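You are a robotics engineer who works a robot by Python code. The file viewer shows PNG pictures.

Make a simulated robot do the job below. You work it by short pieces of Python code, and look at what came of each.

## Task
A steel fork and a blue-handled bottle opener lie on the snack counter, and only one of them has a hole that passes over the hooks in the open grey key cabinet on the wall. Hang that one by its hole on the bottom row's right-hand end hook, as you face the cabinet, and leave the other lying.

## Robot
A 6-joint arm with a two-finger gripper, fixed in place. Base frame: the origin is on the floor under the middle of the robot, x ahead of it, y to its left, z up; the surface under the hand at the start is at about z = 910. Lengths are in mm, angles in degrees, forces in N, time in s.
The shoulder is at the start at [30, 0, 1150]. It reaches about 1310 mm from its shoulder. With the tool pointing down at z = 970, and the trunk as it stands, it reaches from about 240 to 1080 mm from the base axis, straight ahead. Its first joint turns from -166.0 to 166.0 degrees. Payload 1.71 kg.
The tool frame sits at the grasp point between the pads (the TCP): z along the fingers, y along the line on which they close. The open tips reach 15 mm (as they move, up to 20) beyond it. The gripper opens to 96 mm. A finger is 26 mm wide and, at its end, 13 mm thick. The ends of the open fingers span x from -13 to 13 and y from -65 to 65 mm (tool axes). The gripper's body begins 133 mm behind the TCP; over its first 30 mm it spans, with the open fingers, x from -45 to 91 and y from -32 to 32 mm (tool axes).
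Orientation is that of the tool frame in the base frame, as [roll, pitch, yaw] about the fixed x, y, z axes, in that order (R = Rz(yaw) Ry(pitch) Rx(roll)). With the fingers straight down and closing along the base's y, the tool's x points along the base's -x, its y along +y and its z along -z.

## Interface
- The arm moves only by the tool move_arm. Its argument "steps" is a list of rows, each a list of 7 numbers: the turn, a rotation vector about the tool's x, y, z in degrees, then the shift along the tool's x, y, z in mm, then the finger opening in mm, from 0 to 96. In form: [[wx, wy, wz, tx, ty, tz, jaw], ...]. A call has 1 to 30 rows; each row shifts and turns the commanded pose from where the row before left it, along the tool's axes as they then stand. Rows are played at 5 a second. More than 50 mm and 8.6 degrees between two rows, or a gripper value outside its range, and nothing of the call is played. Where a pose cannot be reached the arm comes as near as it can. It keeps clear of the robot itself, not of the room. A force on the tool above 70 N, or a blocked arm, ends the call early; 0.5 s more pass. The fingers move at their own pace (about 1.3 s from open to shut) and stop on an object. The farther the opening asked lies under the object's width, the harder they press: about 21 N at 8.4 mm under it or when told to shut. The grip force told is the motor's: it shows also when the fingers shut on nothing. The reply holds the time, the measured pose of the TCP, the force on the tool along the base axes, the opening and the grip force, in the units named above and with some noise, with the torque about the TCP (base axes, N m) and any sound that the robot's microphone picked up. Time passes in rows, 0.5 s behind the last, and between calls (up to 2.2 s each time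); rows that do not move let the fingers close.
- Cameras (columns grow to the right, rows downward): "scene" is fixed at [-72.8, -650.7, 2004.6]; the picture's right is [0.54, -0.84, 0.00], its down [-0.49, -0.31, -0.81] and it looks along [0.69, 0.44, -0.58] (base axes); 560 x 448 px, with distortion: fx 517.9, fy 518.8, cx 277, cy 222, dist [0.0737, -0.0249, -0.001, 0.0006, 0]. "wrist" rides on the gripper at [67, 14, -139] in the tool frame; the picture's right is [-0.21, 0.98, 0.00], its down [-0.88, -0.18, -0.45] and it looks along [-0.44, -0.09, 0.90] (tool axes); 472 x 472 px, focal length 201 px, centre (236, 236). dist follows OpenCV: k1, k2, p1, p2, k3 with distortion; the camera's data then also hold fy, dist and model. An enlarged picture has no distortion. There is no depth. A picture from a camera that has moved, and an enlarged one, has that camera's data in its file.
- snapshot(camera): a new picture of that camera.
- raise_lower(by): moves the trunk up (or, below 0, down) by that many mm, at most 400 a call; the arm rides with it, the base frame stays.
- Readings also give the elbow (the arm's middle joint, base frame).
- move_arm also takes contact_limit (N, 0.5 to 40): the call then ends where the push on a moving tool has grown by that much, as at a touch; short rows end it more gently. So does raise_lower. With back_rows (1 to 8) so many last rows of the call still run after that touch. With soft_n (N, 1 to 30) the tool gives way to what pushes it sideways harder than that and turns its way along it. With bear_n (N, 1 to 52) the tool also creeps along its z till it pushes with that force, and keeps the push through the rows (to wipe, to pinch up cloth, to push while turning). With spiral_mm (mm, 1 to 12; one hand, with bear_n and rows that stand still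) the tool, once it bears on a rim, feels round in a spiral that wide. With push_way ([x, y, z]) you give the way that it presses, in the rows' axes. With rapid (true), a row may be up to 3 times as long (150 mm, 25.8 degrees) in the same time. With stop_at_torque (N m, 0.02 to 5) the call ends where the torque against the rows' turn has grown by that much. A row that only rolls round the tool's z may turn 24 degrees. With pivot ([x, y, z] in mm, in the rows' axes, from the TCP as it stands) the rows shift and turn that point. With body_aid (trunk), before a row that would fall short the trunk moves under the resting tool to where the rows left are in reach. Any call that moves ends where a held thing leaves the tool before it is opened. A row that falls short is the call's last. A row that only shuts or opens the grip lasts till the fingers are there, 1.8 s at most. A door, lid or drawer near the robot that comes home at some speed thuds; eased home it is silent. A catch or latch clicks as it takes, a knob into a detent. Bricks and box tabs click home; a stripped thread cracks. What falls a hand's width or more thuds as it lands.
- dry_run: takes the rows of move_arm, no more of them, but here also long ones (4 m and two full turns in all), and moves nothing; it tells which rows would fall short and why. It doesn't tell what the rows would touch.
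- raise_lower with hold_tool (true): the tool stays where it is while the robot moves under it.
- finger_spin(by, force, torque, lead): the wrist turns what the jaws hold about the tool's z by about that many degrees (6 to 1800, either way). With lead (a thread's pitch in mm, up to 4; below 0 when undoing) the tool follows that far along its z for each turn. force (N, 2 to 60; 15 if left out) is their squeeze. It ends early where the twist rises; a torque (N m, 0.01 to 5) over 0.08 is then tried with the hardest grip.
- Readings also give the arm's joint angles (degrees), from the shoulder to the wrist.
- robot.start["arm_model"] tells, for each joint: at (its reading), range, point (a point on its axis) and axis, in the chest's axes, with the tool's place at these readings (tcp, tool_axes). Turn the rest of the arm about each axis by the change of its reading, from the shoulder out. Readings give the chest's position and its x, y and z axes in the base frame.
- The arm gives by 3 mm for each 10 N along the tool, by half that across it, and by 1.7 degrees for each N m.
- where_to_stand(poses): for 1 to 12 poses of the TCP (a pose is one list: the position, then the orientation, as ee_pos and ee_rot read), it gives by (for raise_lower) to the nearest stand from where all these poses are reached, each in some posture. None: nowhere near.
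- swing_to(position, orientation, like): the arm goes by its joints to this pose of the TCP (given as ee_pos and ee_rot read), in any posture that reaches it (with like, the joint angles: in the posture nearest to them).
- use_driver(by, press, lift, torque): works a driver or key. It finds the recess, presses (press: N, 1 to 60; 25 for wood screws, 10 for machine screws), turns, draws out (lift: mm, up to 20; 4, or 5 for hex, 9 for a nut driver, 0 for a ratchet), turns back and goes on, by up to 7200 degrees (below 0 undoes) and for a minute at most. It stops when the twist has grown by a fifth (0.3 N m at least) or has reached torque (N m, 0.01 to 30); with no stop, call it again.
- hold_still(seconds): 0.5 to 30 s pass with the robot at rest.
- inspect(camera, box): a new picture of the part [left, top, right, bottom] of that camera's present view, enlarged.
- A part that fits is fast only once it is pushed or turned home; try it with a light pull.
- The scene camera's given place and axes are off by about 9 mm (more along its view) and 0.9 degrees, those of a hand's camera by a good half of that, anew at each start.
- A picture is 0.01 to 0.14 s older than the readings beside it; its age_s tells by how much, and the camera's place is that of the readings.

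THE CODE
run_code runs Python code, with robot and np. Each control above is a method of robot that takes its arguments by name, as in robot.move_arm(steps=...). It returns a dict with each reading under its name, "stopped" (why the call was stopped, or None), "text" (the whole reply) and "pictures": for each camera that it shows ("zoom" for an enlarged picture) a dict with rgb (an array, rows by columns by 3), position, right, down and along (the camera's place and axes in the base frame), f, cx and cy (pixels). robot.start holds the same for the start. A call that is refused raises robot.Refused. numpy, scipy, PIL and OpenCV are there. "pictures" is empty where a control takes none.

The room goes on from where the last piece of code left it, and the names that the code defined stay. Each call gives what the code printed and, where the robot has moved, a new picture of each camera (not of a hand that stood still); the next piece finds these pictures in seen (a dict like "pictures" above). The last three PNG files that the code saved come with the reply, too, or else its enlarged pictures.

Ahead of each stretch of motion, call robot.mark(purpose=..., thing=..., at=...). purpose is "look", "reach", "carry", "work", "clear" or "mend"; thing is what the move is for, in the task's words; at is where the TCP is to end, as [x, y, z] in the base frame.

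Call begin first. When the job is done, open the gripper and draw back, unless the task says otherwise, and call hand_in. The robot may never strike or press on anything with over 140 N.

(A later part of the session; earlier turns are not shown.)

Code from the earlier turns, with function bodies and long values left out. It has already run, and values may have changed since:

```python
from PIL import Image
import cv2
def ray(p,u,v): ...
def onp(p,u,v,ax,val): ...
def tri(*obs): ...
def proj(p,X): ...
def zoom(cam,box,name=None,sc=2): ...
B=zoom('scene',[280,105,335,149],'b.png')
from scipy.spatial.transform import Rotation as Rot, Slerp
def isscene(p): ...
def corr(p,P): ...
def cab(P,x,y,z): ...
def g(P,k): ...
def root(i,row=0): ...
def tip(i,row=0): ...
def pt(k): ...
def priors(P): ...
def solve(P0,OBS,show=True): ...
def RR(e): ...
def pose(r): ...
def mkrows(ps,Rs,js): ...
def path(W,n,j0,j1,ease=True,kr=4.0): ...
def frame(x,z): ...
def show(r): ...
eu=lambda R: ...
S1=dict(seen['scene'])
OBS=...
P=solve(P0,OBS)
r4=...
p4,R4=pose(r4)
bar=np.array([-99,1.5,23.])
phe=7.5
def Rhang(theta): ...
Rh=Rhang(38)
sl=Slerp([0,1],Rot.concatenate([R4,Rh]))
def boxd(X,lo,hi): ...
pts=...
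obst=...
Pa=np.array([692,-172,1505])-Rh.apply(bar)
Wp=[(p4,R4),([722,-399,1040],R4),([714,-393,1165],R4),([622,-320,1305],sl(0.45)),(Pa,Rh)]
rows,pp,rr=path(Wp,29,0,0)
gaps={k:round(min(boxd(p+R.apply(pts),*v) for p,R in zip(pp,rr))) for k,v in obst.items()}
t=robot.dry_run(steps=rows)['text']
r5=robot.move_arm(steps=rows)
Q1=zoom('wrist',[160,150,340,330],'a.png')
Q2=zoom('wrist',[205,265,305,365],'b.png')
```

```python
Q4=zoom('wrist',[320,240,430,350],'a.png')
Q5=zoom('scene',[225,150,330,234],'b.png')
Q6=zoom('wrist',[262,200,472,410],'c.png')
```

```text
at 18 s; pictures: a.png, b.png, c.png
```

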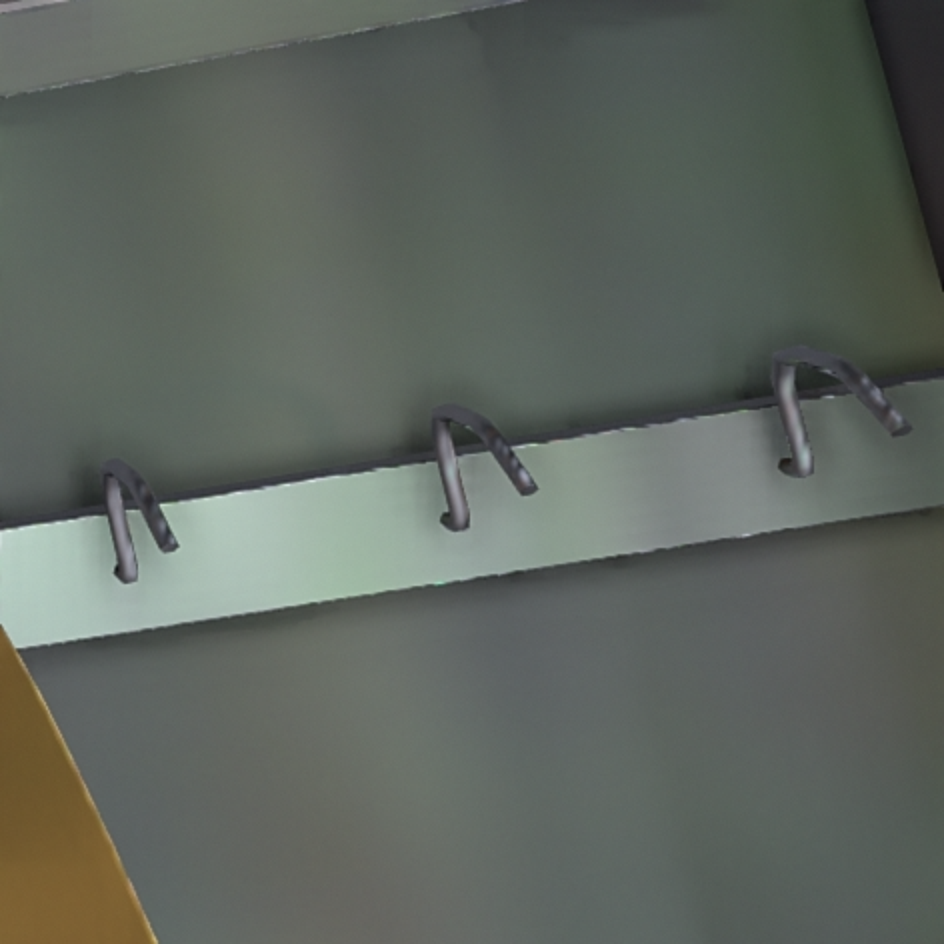

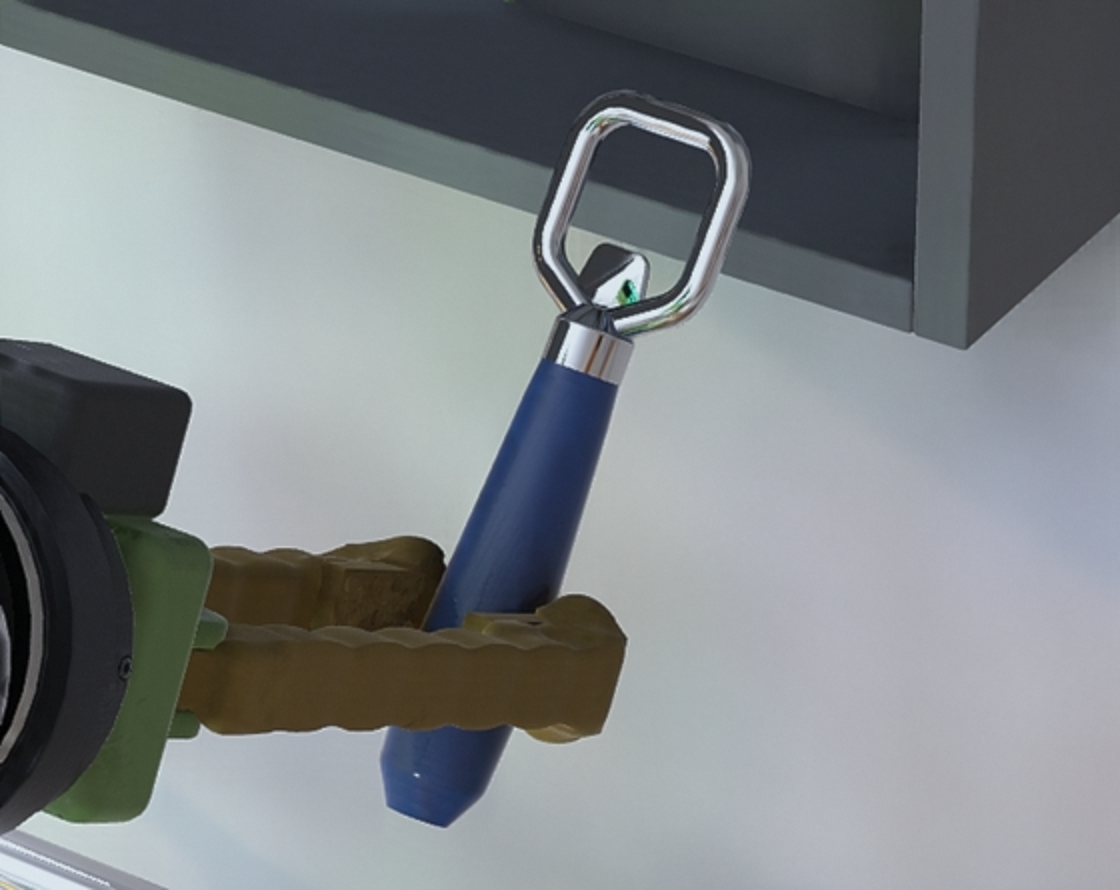

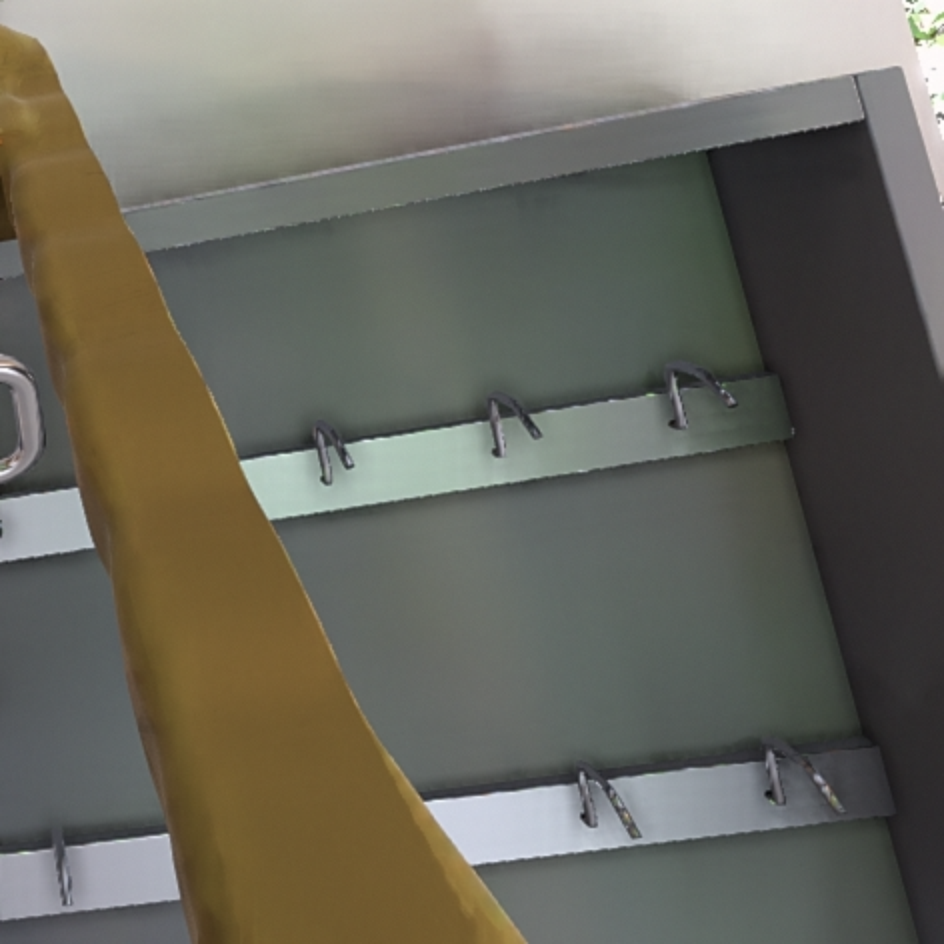

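```python
p5,R5=pose(r5)
def tl(k,p,R):return lambda P:p+R.apply(P[k])
OBS+=[(Q4,171,548,tip(3),3),(Q4,529,491,tip(2),3),(Q4,903,432,tip(1),3),(Q4,123,570,root(3),3),(Q4,449,520,root(2),3),(Q4,787,465,root(1),3),
(Q2,524,486,tip(5),3),(Q2,534,503,root(5),4),(Q6,901,67,lambda P:cab(P,0,g(P,'W'),0),2),(Q6,865,121,lambda P:cab(P,0,g(P,'W')-g(P,'t'),g(P,'t')),2),
(Q2,188,35,lambda P:cab(P,0,g(P,'t'),g(P,'t')),3),(Q6,636,836,tip(2,1),2),(Q6,840,811,tip(1,1),2),
(Q2,465,402,tl('bar',p5,R5),3),(Q5,670,117,tl('bar',p5,R5),3),(Q2,432,255,tl('tg',p5,R5),3),(Q5,624,249,tl('tg',p5,R5),3),
(Q2,401,109,tl('neck',p5,R5),5),(Q5,582,371,tl('neck',p5,R5),3),(Q1,356,185,tl('he',p5,R5),3),(Q5,417,816,tl('he',p5,R5),3)]
P0=dict(P);P0.update(bar=bar,tg=[-75,0,20],neck=[-55,0,18],he=[37,0,8])
P=solve(P0,OBS)
T5=tip(5)(P);print('tip',T5,'root',root(5)(P),'edge',cab(P,0,45,g(P,'t')))
Bc=corr(B,P)
for uv in [(607,415),(588,437),(583,575),(570,615),(545,638),(515,655),(471,616)]:print(uv,onp(Bc,*uv,1,T5[1]))
Q4c=corr(Q4,P)
for uv in [(787,465),(803,465),(783,380),(786,360),(810,356),(845,370),(903,432)]:print(uv,onp(Q4c,*uv,1,tip(1)(P)[1]))
a=P['bar']-P['he'];print(np.linalg.norm(a),np.degrees(np.arctan2(a[2],-a[0])))
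a=P['neck']-P['he'];print(np.linalg.norm(a),np.degrees(np.arctan2(a[2],-a[0])))
for u,v in [((342,428),(612,109)),((592,362),(727,144)),((265,272),(549,255)),((588,182),(686,305))]:
    X,e=tri((corr(Q2,P),*u),(corr(Q5,P),*v));print(R5.inv().apply(X-p5),e)
```

```text
st [ 4.47 -1.7   9.82] +- [2.51 2.26 1.48]
sr [-0.2  -0.78  0.31] +- [0.11 0.13 0.07]
wt [-1.    0.34  4.62] +- [0.97 1.25 0.75]
wr [-0.14 -0.13  0.44] +- [0.07 0.04 0.05]
O [ 731.39 -217.37 1448.51] +- [0.87 0.93 0.86]
yaw [0.04] +- [0.13]
W [299.48] +- [0.89]
t [11.83] +- [0.22]
Di [53.43] +- [0.83]
D [70.18] +- [0.91]
Dr [47.63] +- [0.46]
Dt [22.06] +- [0.45]
y5 [44.43] +- [0.33]
pitch [52.59] +- [0.16]
zr [95.89] +- [0.38]
zt [84.98] +- [0.35]
row [110.] +- [0.31]
corner [ 749.43 -289.46  907.52] +- [1.14 0.91 1.84]
mouth [ 640.59 -458.54 1132.76] +- [0.95 0.66 1.51]
hend [ 716.41 -365.8   922.13] +- [1.03 0.72 2.7 ]
water [ 640.94 -458.74 1021.78] +- [1.31 0.84 2.29]
railR [ 735.82 -262.43 1220.86] +- [3.77 1.69 3.9 ]
railL [ 735.42  130.01 1220.8 ] +- [4.01 3.66 3.97]
sp1 [ 668.32 -328.22  907.62] +- [1.01 0.81 1.84]
sp2 [ 673.85 -369.76  907.62] +- [1.05 0.78 1.86]
top [ 733.78 -502.16  912.54] +- [1.07 1.14 2.  ]
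tng [ 729.79 -476.56  915.72] +- [1.07 1.6  3.02]
bar [-101.42   -0.21   23.99] +- [0.74 1.01 1.12]
tg [-76.13   0.24  20.71] +- [0.74 1.01 1.17]
neck [-53.04   0.55  16.96] +- [0.75 1.05 1.3 ]
he [35.04  3.31  8.44] +- [0.75 1.07 1.62]
cost 20.320977022740223 [0.5 0.9 0.7 0.6 1.1 0.5 0.3 0.5 0.4 0.2 0.1 1.  0.5 0.8 0.6 0.7 0.5 0.3
 0.3 0.3 0.2 0.2 0.3 0.2 0.1 0.4 0.2 0.3 0.2 0.1 0.5 0.4 0.5 0.7 1.2 0.6
 0.7 0.4 0.5 0.5 0.4 0.3 0.3 0.8 0.1 0.4 0.6 0.  0.5 0.7 0.2 0.4 0.9 0.2
 0.1 0.5 0.4 0.9 0.5 0.7 0.  1.4 1.1 0.7 0.2 0.2 0.2 0.2 0.4 0.6 0.4 0.6
 0.3 0.5 0.4 0.6 0.8 0.  0.3 0.5 0.7 0.1 0.2 0.9 0.9 0.2 0.4]
tip [ 753.425 -172.928 1533.491] root [ 778.99  -172.909 1544.402] edge [ 731.36  -172.371 1460.336]
(607, 415) [ 779.109 -172.928 1544.588]
(588, 437) [ 775.412 -172.928 1543.701]
(583, 575) [ 775.112 -172.928 1528.814]
(570, 615) [ 772.694 -172.928 1525.433]
(545, 638) [ 767.79  -172.928 1524.972]
(515, 655) [ 761.896 -172.928 1525.604]
(471, 616) [ 753.107 -172.928 1533.558]
(787, 465) [ 779.168   37.422 1544.285]
(803, 465) [ 775.543   37.422 1543.473]
(783, 380) [ 775.107   37.422 1529.818]
(786, 360) [ 773.289   37.422 1526.313]
(810, 356) [ 767.857   37.422 1524.794]
(845, 370) [ 761.345   37.422 1525.873]
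(903, 432) [ 753.156   37.422 1533.617]
137.38846426372055 6.503188492481392
88.5377647112723 5.5288798368442444
[-95.733  -5.234   9.219] [9.9, 9.9]
[-103.455    5.666   37.541] [10.9, 10.9]
[-66.413  -6.082   0.577] [11.1, 11.1]
[-73.922   7.014  37.165] [13.5, 13.5]
at 18 s; pictures: none, as the robot has not moved
```

```python
for u,v in [((342,428),(727,144)),((592,362),(612,109)),((265,272),(686,305)),((588,182),(549,255))]:
    X,e=tri((corr(Q2,P),*u),(corr(Q5,P),*v));print(R5.inv().apply(X-p5),e)
bar=P['bar'].copy();phe=6.3
def at(b,theta):
    R=Rhang(theta);return (np.array(b,float)-R.apply(bar),R)
print('bar now',p5+R5.apply(bar))
rows,pp,rr=path([(p5,R5),at([735,-172.9,1548],38),at([765,-172.9,1545],38)],11,0,0)
print(np.array([p+R.apply(bar) for p,R in zip(pp,rr)]).round(1))
r6=robot.move_arm(steps=rows);show(r6)
p6,R6=pose(r6);print('bar',p6+R6.apply(bar))
U1=zoom('wrist',[205,255,305,355],'a.png')
U2=zoom('scene',[262,105,347,173],'b.png')
```

```text
[-99.911 -14.132  21.513] [0.4, 0.4]
[-100.011   14.265   26.09 ] [0.6, 0.6]
[-70.407 -16.983  16.471] [0.3, 0.3]
[-71.071  17.216  22.802] [0.9, 0.9]
bar now [ 693.509 -174.775 1504.056]
max row 0.2 12.0
[[ 693.5 -174.8 1504.1]
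 [ 695.  -174.6 1508.1]
 [ 699.1 -174.3 1517.3]
 [ 705.  -173.8 1527.7]
 [ 711.6 -173.5 1536.2]
 [ 718.8 -173.2 1542.6]
 [ 726.5 -173.  1546.6]
 [ 734.6 -172.9 1548. ]
 [ 743.3 -172.9 1547.9]
 [ 753.2 -172.9 1547.2]
 [ 761.5 -172.9 1545.9]
 [ 765.  -172.9 1545. ]]
{'stopped': None, 't': 20.5, 'ee_pos': [691.5, -173.7, 1472.7], 'ee_rot': [-179.5, 58.3, -179.6], 'ft_force': [0.7, 0.3, 0.0], 'ft_torque': [-0.02, 0.01, -0.01], 'grip_width': 23.0, 'gripper_force': 21.1, 'joint angles': [22.3, -12.1, 0.0, 93.1, 32.3, 37.3, -38.8]}
bar [ 765.206 -173.601 1546.383]
at 20 s; pictures: scene, wrist, a.png, b.png
```

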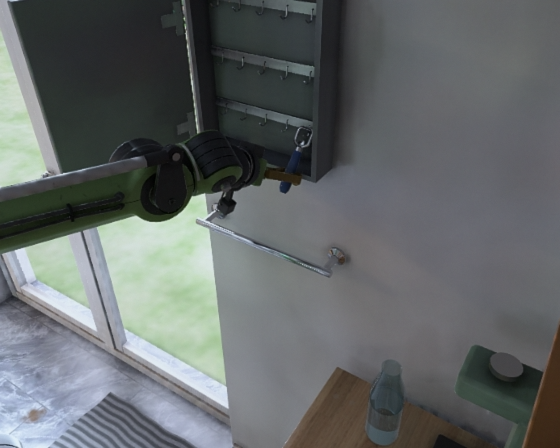

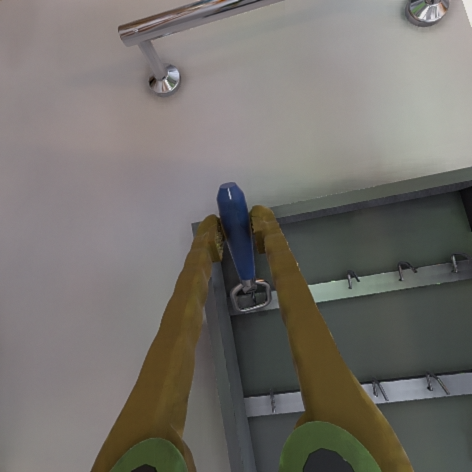

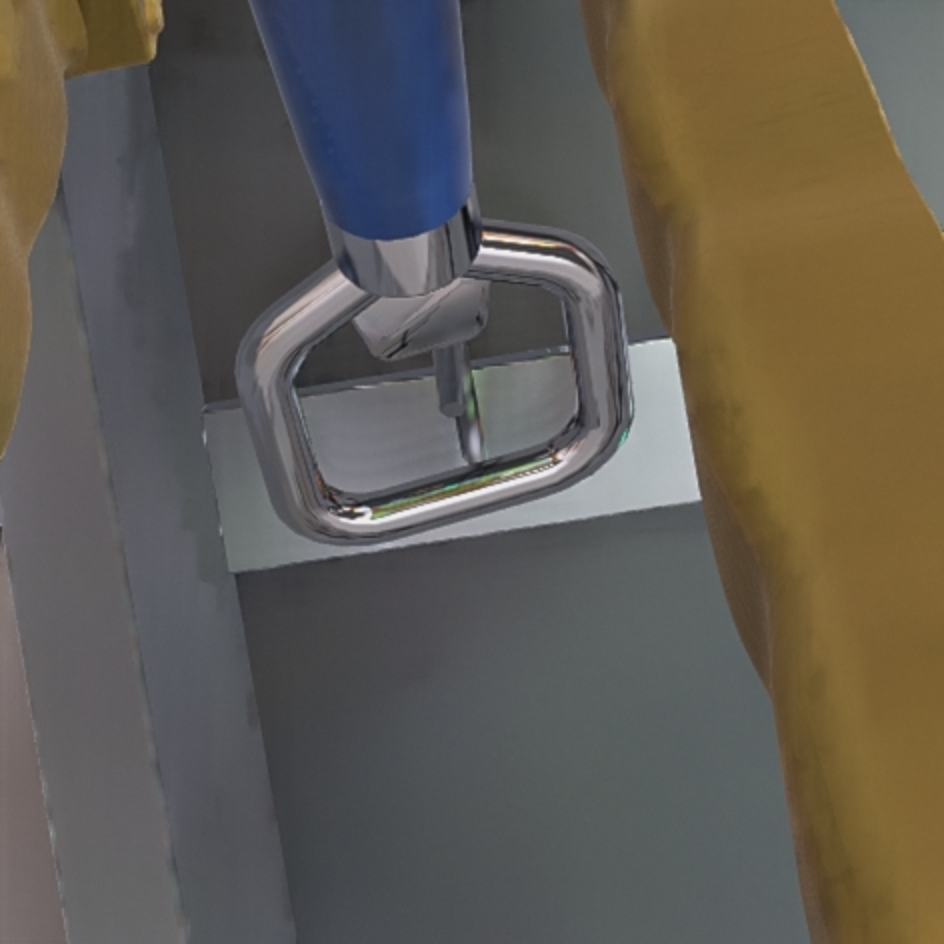

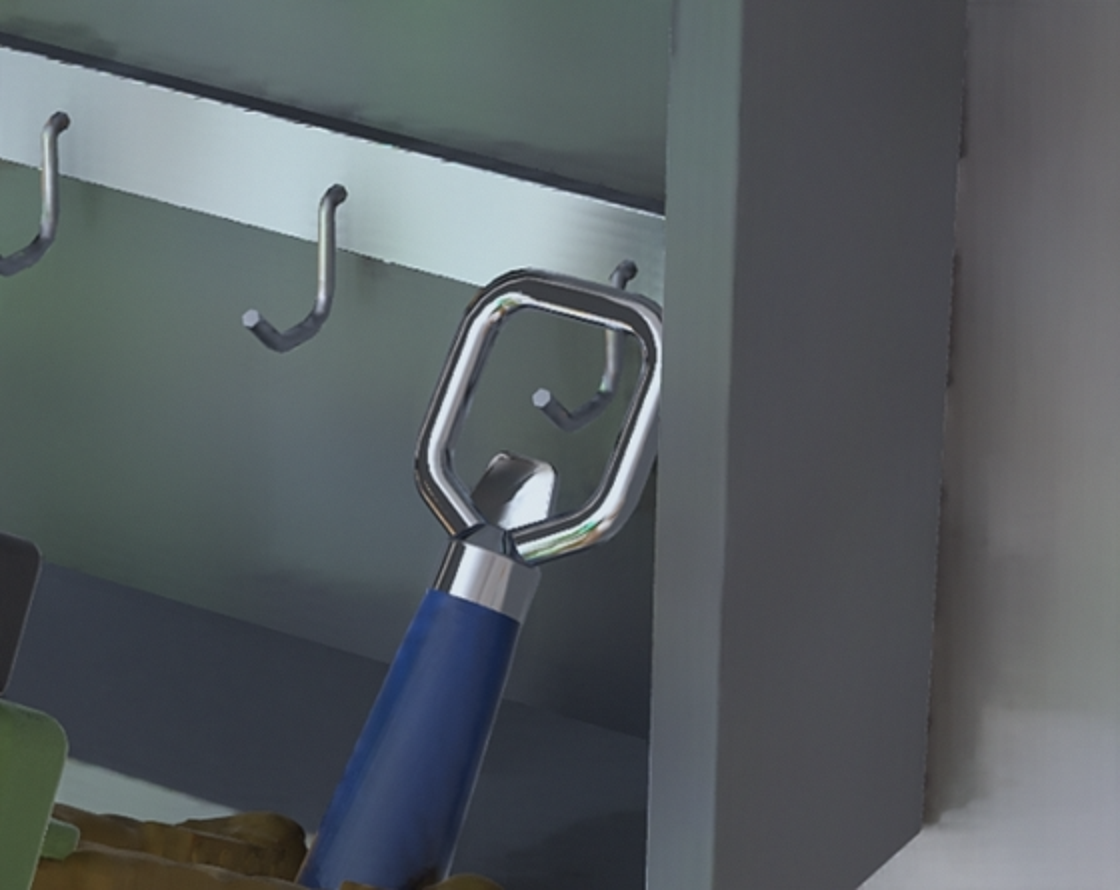

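```python
X,e=tri((corr(U1,P),465,496),(corr(U2,P),574,300));print('bar',X,e)
T,e=tri((corr(U1,P),453,409),(corr(U2,P),541,398));print('tip',T,e)
if np.linalg.norm(X-(p6+R6.apply(bar)))<2.5:
    rows,pp,rr=path([(p6,R6),at([765,-172.9,1535],35),at([763.6,-172.9,1530.0],32.3)],7,0,0)
    r7=robot.move_arm(steps=rows,contact_limit=3);show(r7)
    p7,R7=pose(r7);print('bar',p7+R7.apply(bar))
    V1=zoom('wrist',[205,255,305,355],'a.png')
    V2=zoom('scene',[262,115,347,183],'b.png')
    V3=zoom('wrist',[160,150,340,330],'c.png')
```

```text
bar [ 761.8 -174.5 1545.4] [1.6, 1.6]
tip [ 752.4 -174.  1533.4] [0.9, 0.9]
at 20 s; pictures: none, as the robot has not moved
```

```python
U1c,U2c=corr(U1,P),corr(U2,P)
im=U2['rgb'].copy()
for k in('bar','tg','neck'):
    Xp=p6+R6.apply(P[k]);print(k,Xp,proj(U1c,Xp),proj(U2c,Xp));cv2.circle(im,tuple(int(round(c)) for c in proj(U2c,Xp)),4,(255,0,0),-1)
print('tip',proj(U1c,T5),proj(U2c,T5))
print(U1['position'],p6+R6.apply([67,14,-139]),Q2['position'],p5+R5.apply([67,14,-139]))
for n,uv in [('bar',(574,300)),('tg',(527,458)),('neck',(476,604))]:print(n,onp(U2c,*uv,1,-173.6))
Image.fromarray(im).save('a.png')
```

```text
bar [ 765.206 -173.601 1546.383] [487.654 502.679] [587.645 291.761]
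tg [ 749.123 -173.243 1526.584] [454.575 354.792] [529.222 449.984]
neck [ 733.805 -173.    1508.914] [419.735 205.63 ] [474.303 593.649]
tip [470.389 410.753] [542.698 397.423]
[ 538.2 -158.9 1488.3] [ 538.037 -159.559 1488.669] [ 467.2 -158.  1442.7] [ 467.381 -160.349 1442.48 ]
bar [ 761.075 -173.6   1546.726]
tg [ 747.842 -173.6   1525.909]
neck [ 733.294 -173.6   1507.573]
at 20 s; pictures: a.png
```

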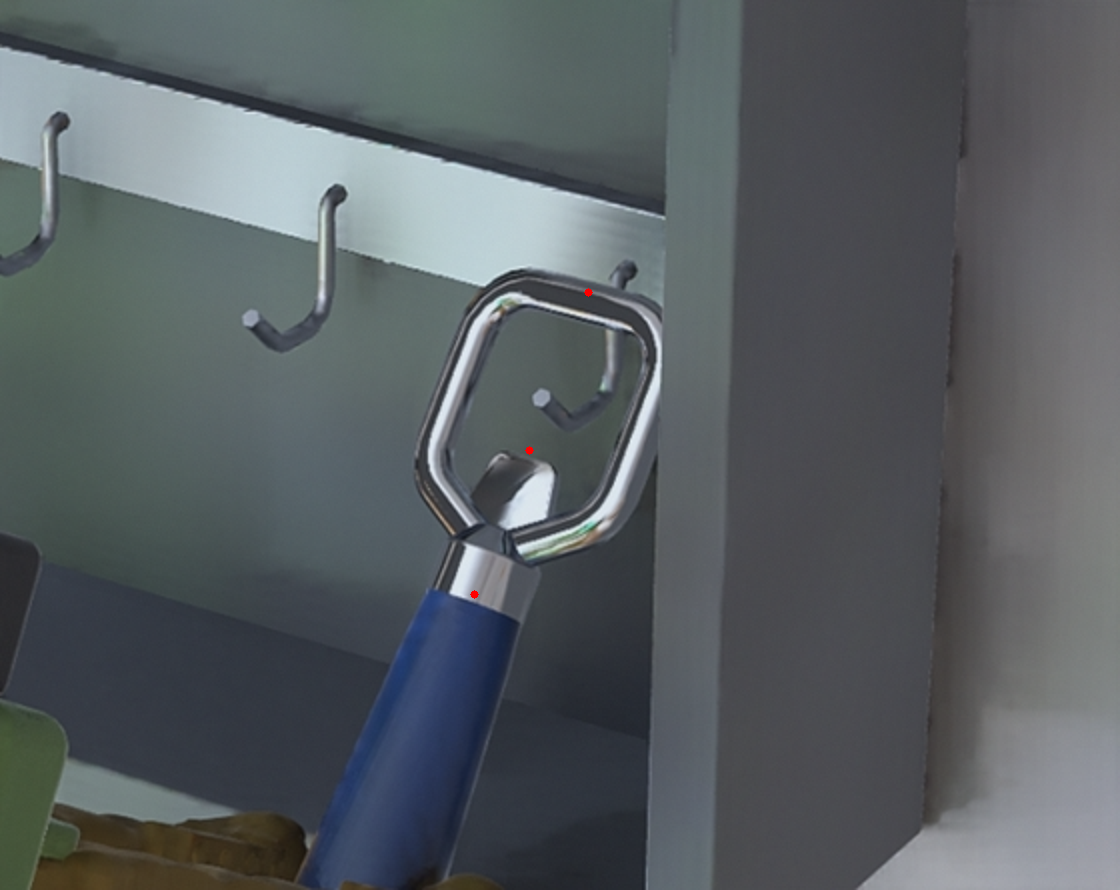

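```python
rows,pp,rr=path([(p6,R6),at([766,-173.2,1536],35),at([764.8,-173.2,1530.7],32.3)],7,0,0)
r7=robot.move_arm(steps=rows,contact_limit=3);show(r7)
p7,R7=pose(r7);print('bar',p7+R7.apply(bar))
V1=zoom('wrist',[205,255,305,355],'a.png')
V2=zoom('scene',[262,115,347,183],'b.png')
V3=zoom('wrist',[160,150,340,330],'c.png')
```

```text
max row 1.1 4.6
{'stopped': "stopped in row 7: the force on the tool changed by as much as was asked; the commanded pose now lies on the row's line, as far along as the tool got", 't': 22.7, 'ee_pos': [698.2, -170.8, 1451.3], 'ee_rot': [179.7, 64.2, 179.8], 'ft_force': [1.8, 0.5, 2.8], 'ft_torque': [0.05, -0.03, -0.05], 'grip_width': 23.0, 'gripper_force': 21.2, 'joint angles': [22.4, -12.1, 0.0, 98.6, 39.4, 33.1, -44.3]}
bar [ 763.942 -171.11  1532.167]
at 23 s; pictures: scene, wrist, a.png, b.png, c.png
```

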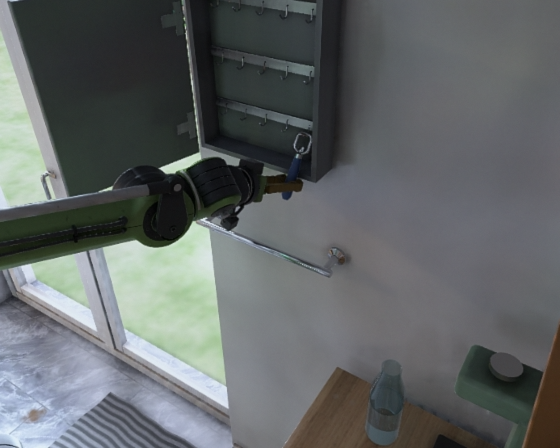

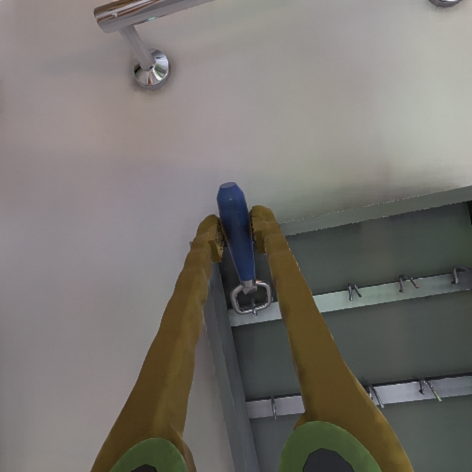

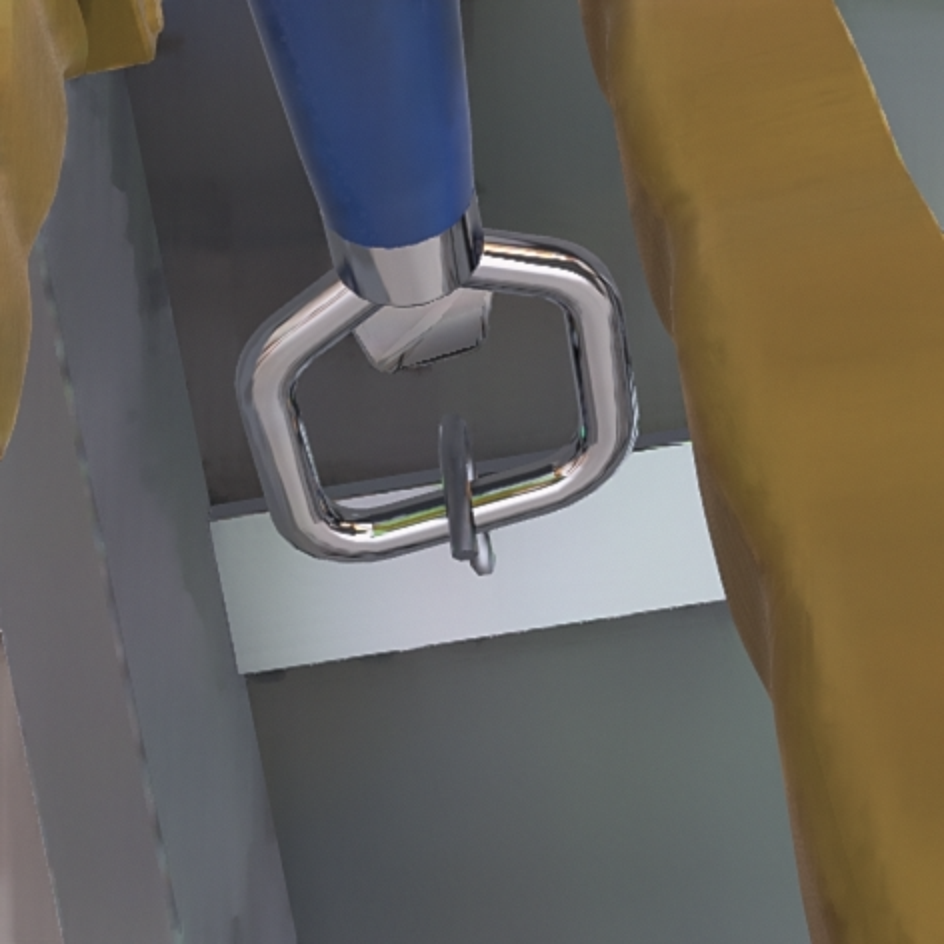

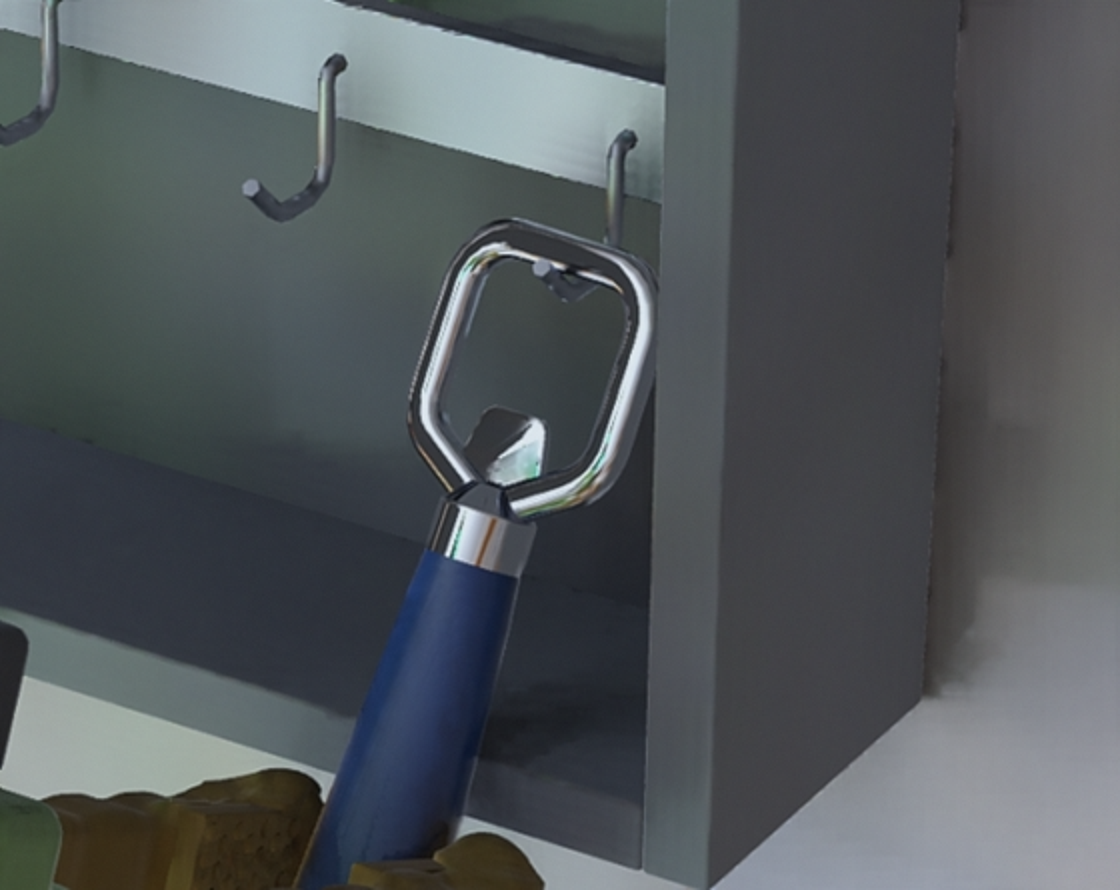

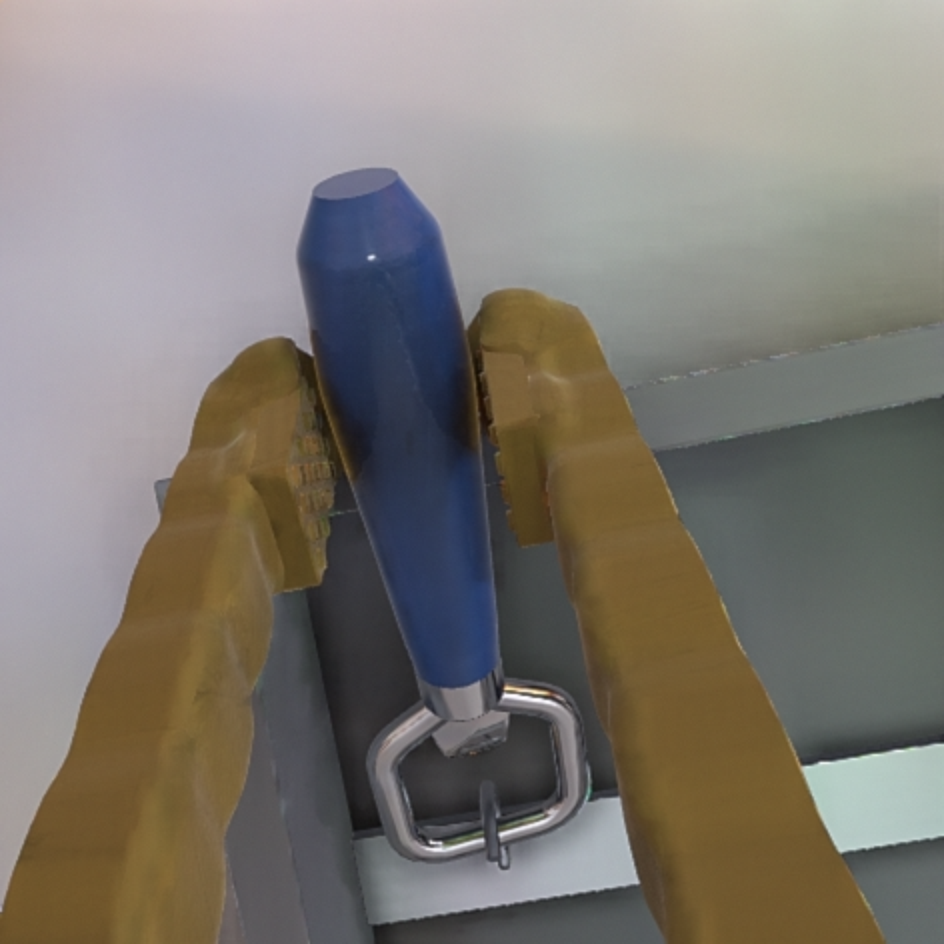

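```python
Pe=p7+R7.apply([0,0,-130])
robot.mark(purpose='clear',thing='blue-handled bottle opener',at=list(map(float,Pe)))
r8=robot.move_arm(steps=[[0,0,0,0,0,0,48]]);show(r8)
X1=zoom('wrist',[160,150,340,330],'a.png')
X2=zoom('scene',[245,115,360,207],'b.png')
```

```text
{'stopped': None, 't': 23.4, 'ee_pos': [697.7, -171.5, 1450.3], 'ee_rot': [179.8, 64.0, 179.8], 'ft_force': [-0.7, 0.4, 0.1], 'ft_torque': [0.0, -0.01, -0.02], 'grip_width': 47.8, 'gripper_force': 0.1, 'joint angles': [22.4, -12.1, 0.0, 98.7, 39.4, 33.1, -44.4]}
at 23 s; pictures: scene, wrist, a.png, b.png
```

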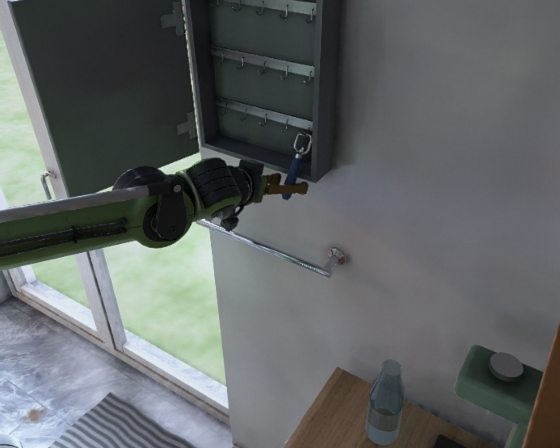

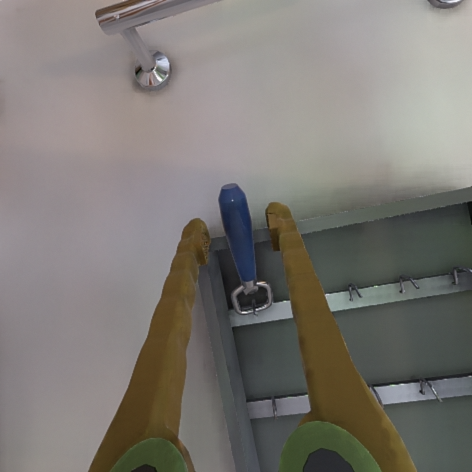

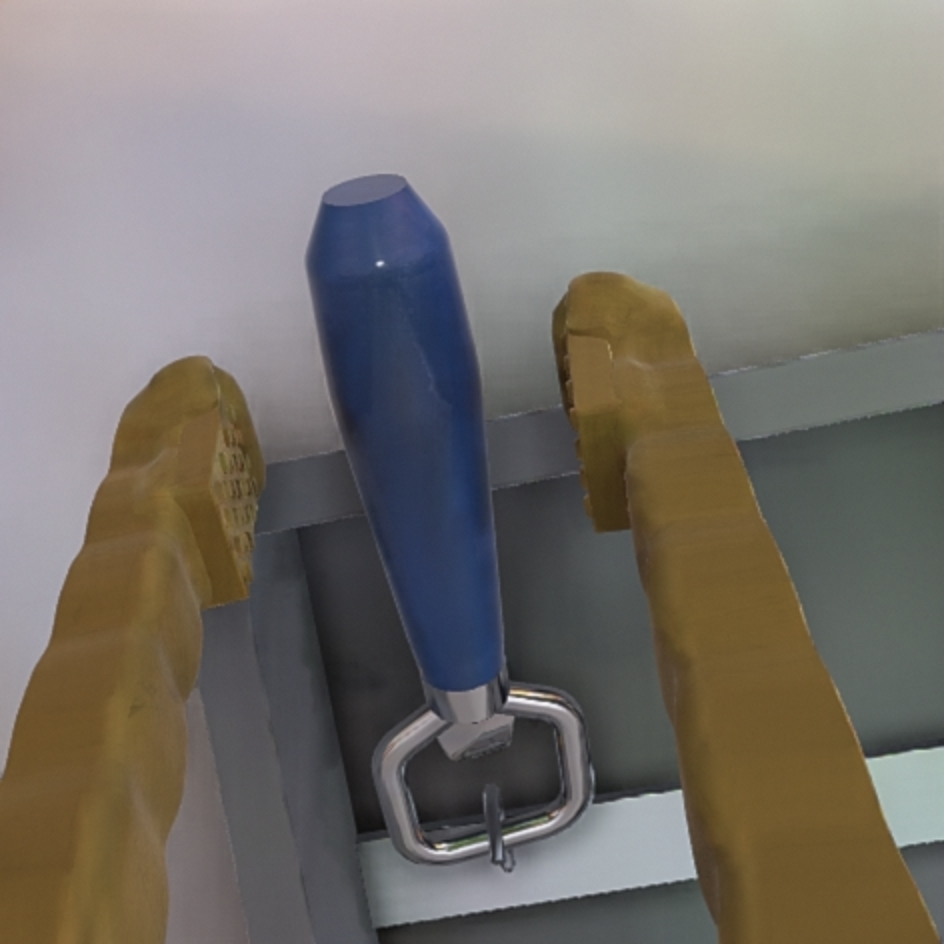

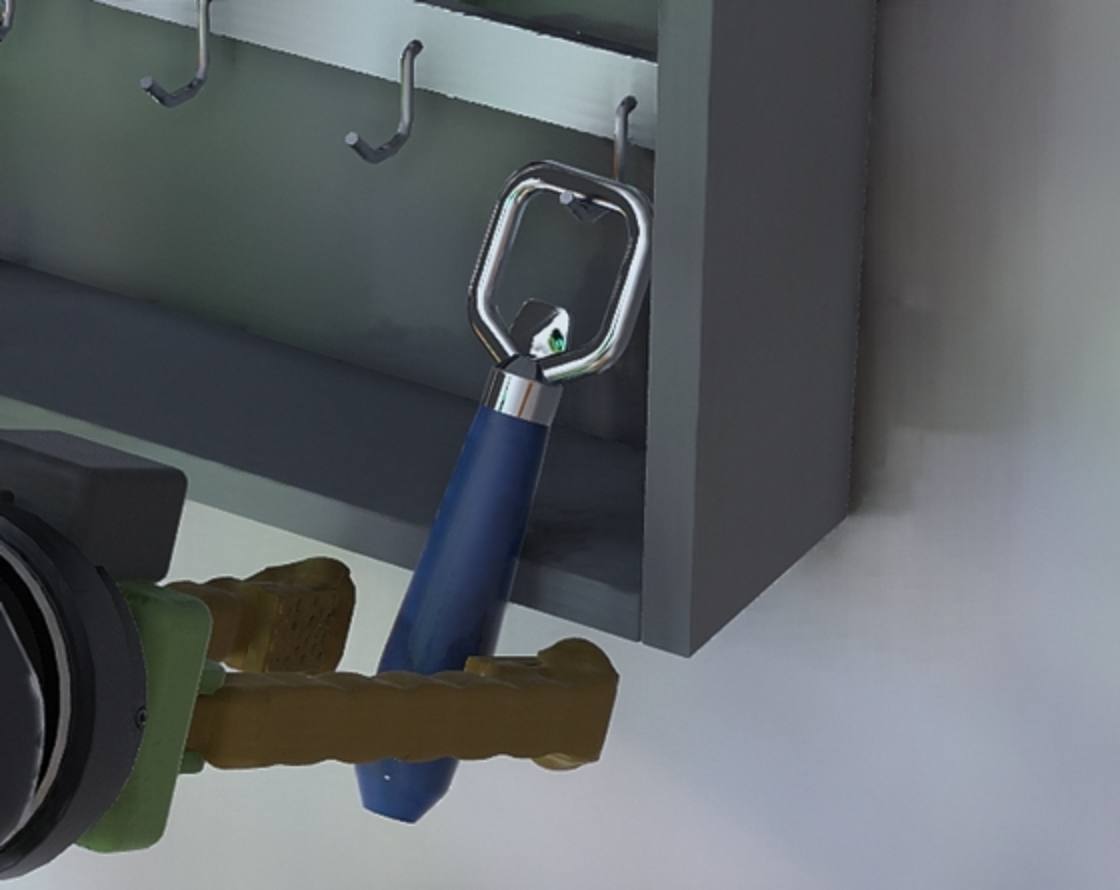

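```python
rows=[[0,0,0,0,0,-d,j] for d,j in zip([10,22,32,32,22,12],[52,60,72,84,96,96])]
t=robot.dry_run(steps=rows)['text'];print(t)
if 'every row' in t:
    r9=robot.move_arm(steps=rows);print(r9['text'])
    Y1=zoom('wrist',[180,130,330,280],'a.png')
    Y2=zoom('scene',[245,115,360,207],'b.png')
    Y3=zoom('scene',[320,340,450,448],'c.png',sc=1)
```

```text
every row is in reach
t: 25.0
ee_pos: [581.4, -172.1, 1507.5]
ee_rot: [179.8, 63.8, 179.8]
ft_force: [0.1, 0.8, -0.3]
ft_torque: [-0.03, 0.0, 0.02]
grip_width: 95.8
gripper_force: 0.1
joint angles: [29.7, -25.5, 0.0, 86.9, 46.3, 38.2, -53.0]
elbow: [-153.9, 105.7, 1602.1]
joints allow a turn about the tool's z of: [220.0, -120.0]
trunk travel left (down, up): [-317.0, 73.0]
chest position: [17.2, 0.5, 1149.7]
chest axes: [[0.9999, 0.0, -0.0156], [0.0, 1.0, 0.0001], [0.0156, -0.0001, 0.9999]]
at 25 s; pictures: scene, wrist, a.png, b.png, c.png
```

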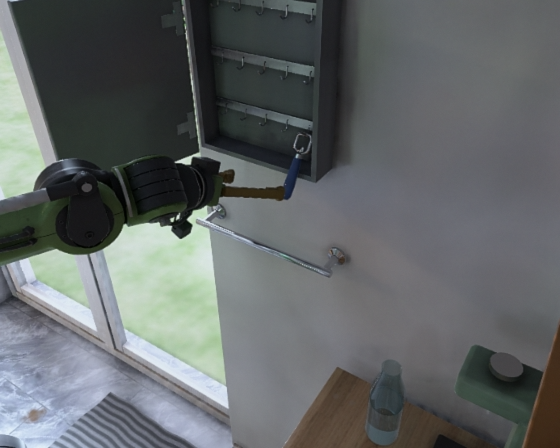

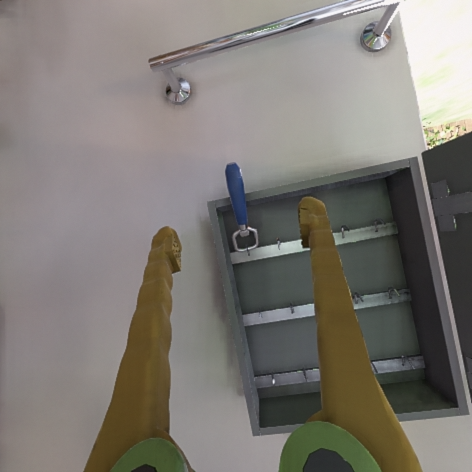

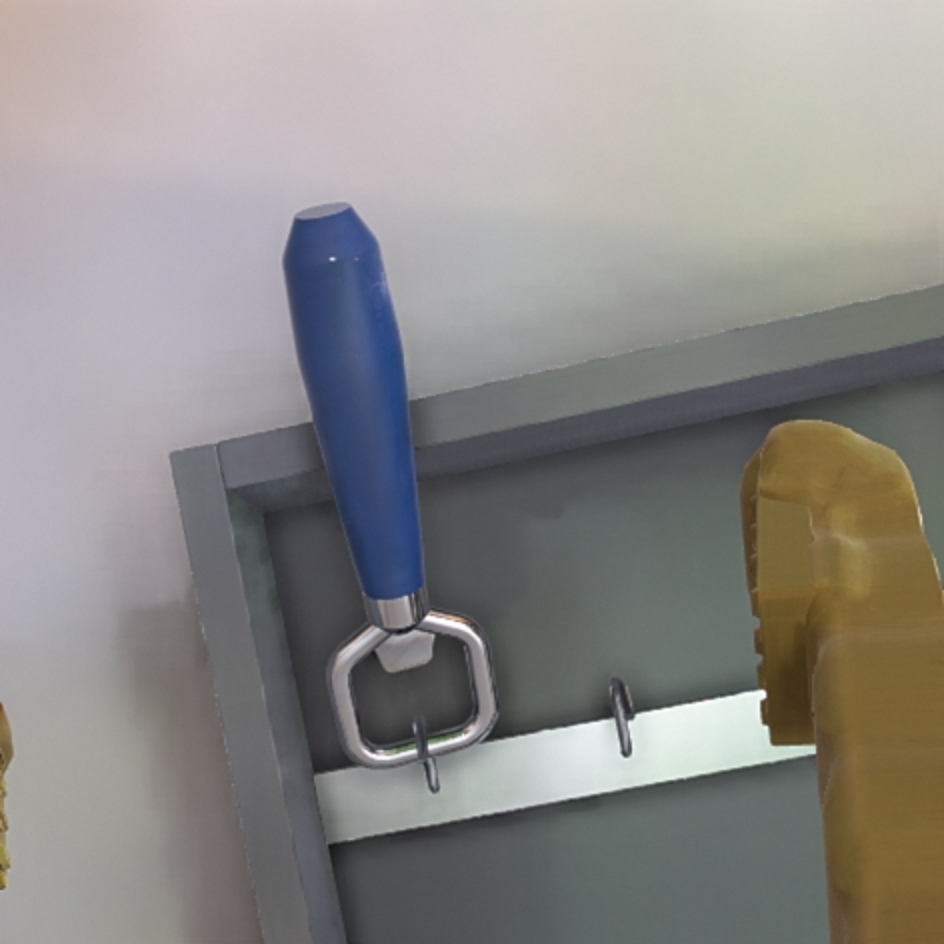

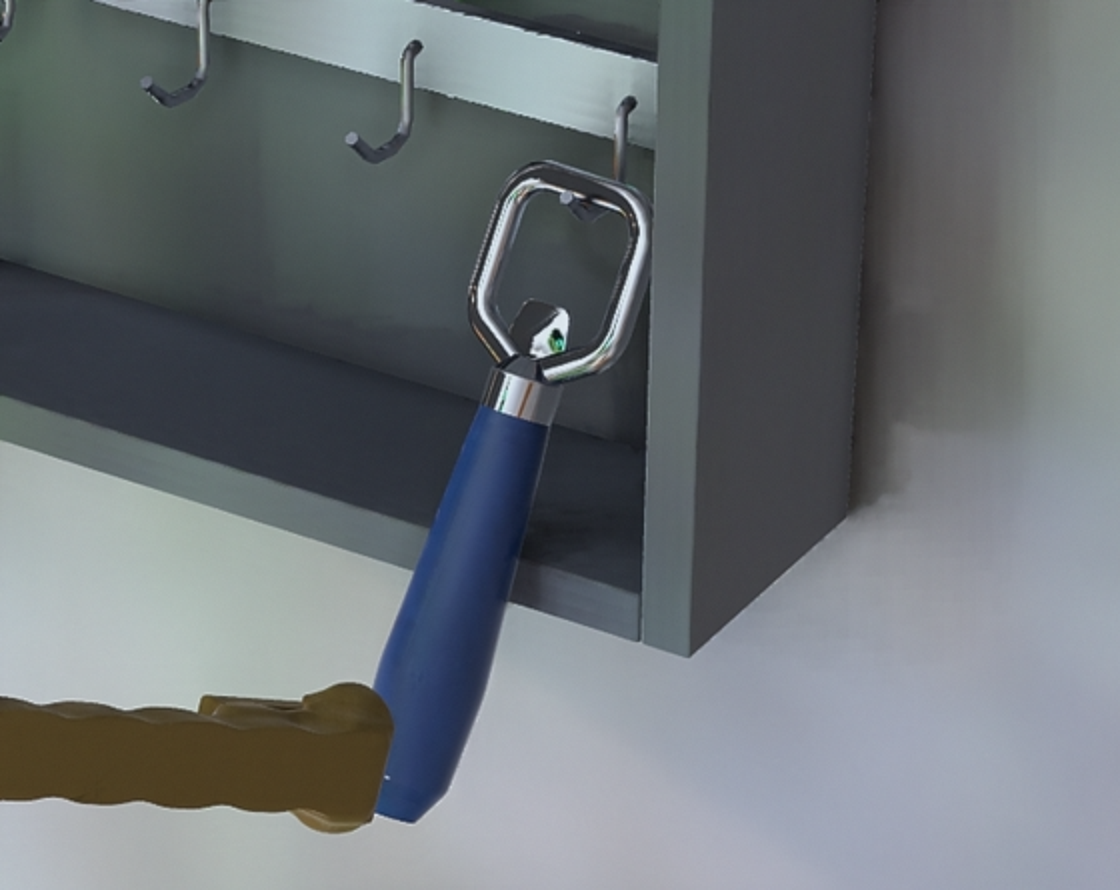

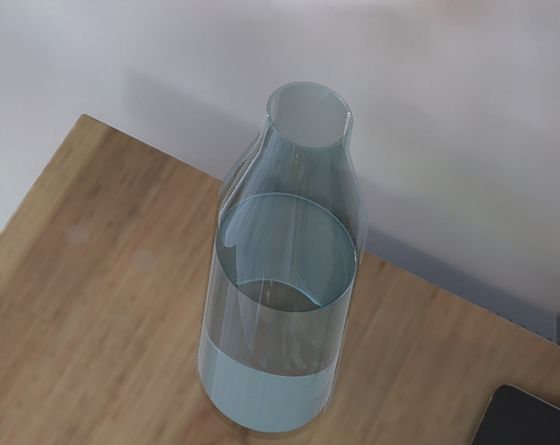

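Request:
hand_in()

```text
Handed in.
```

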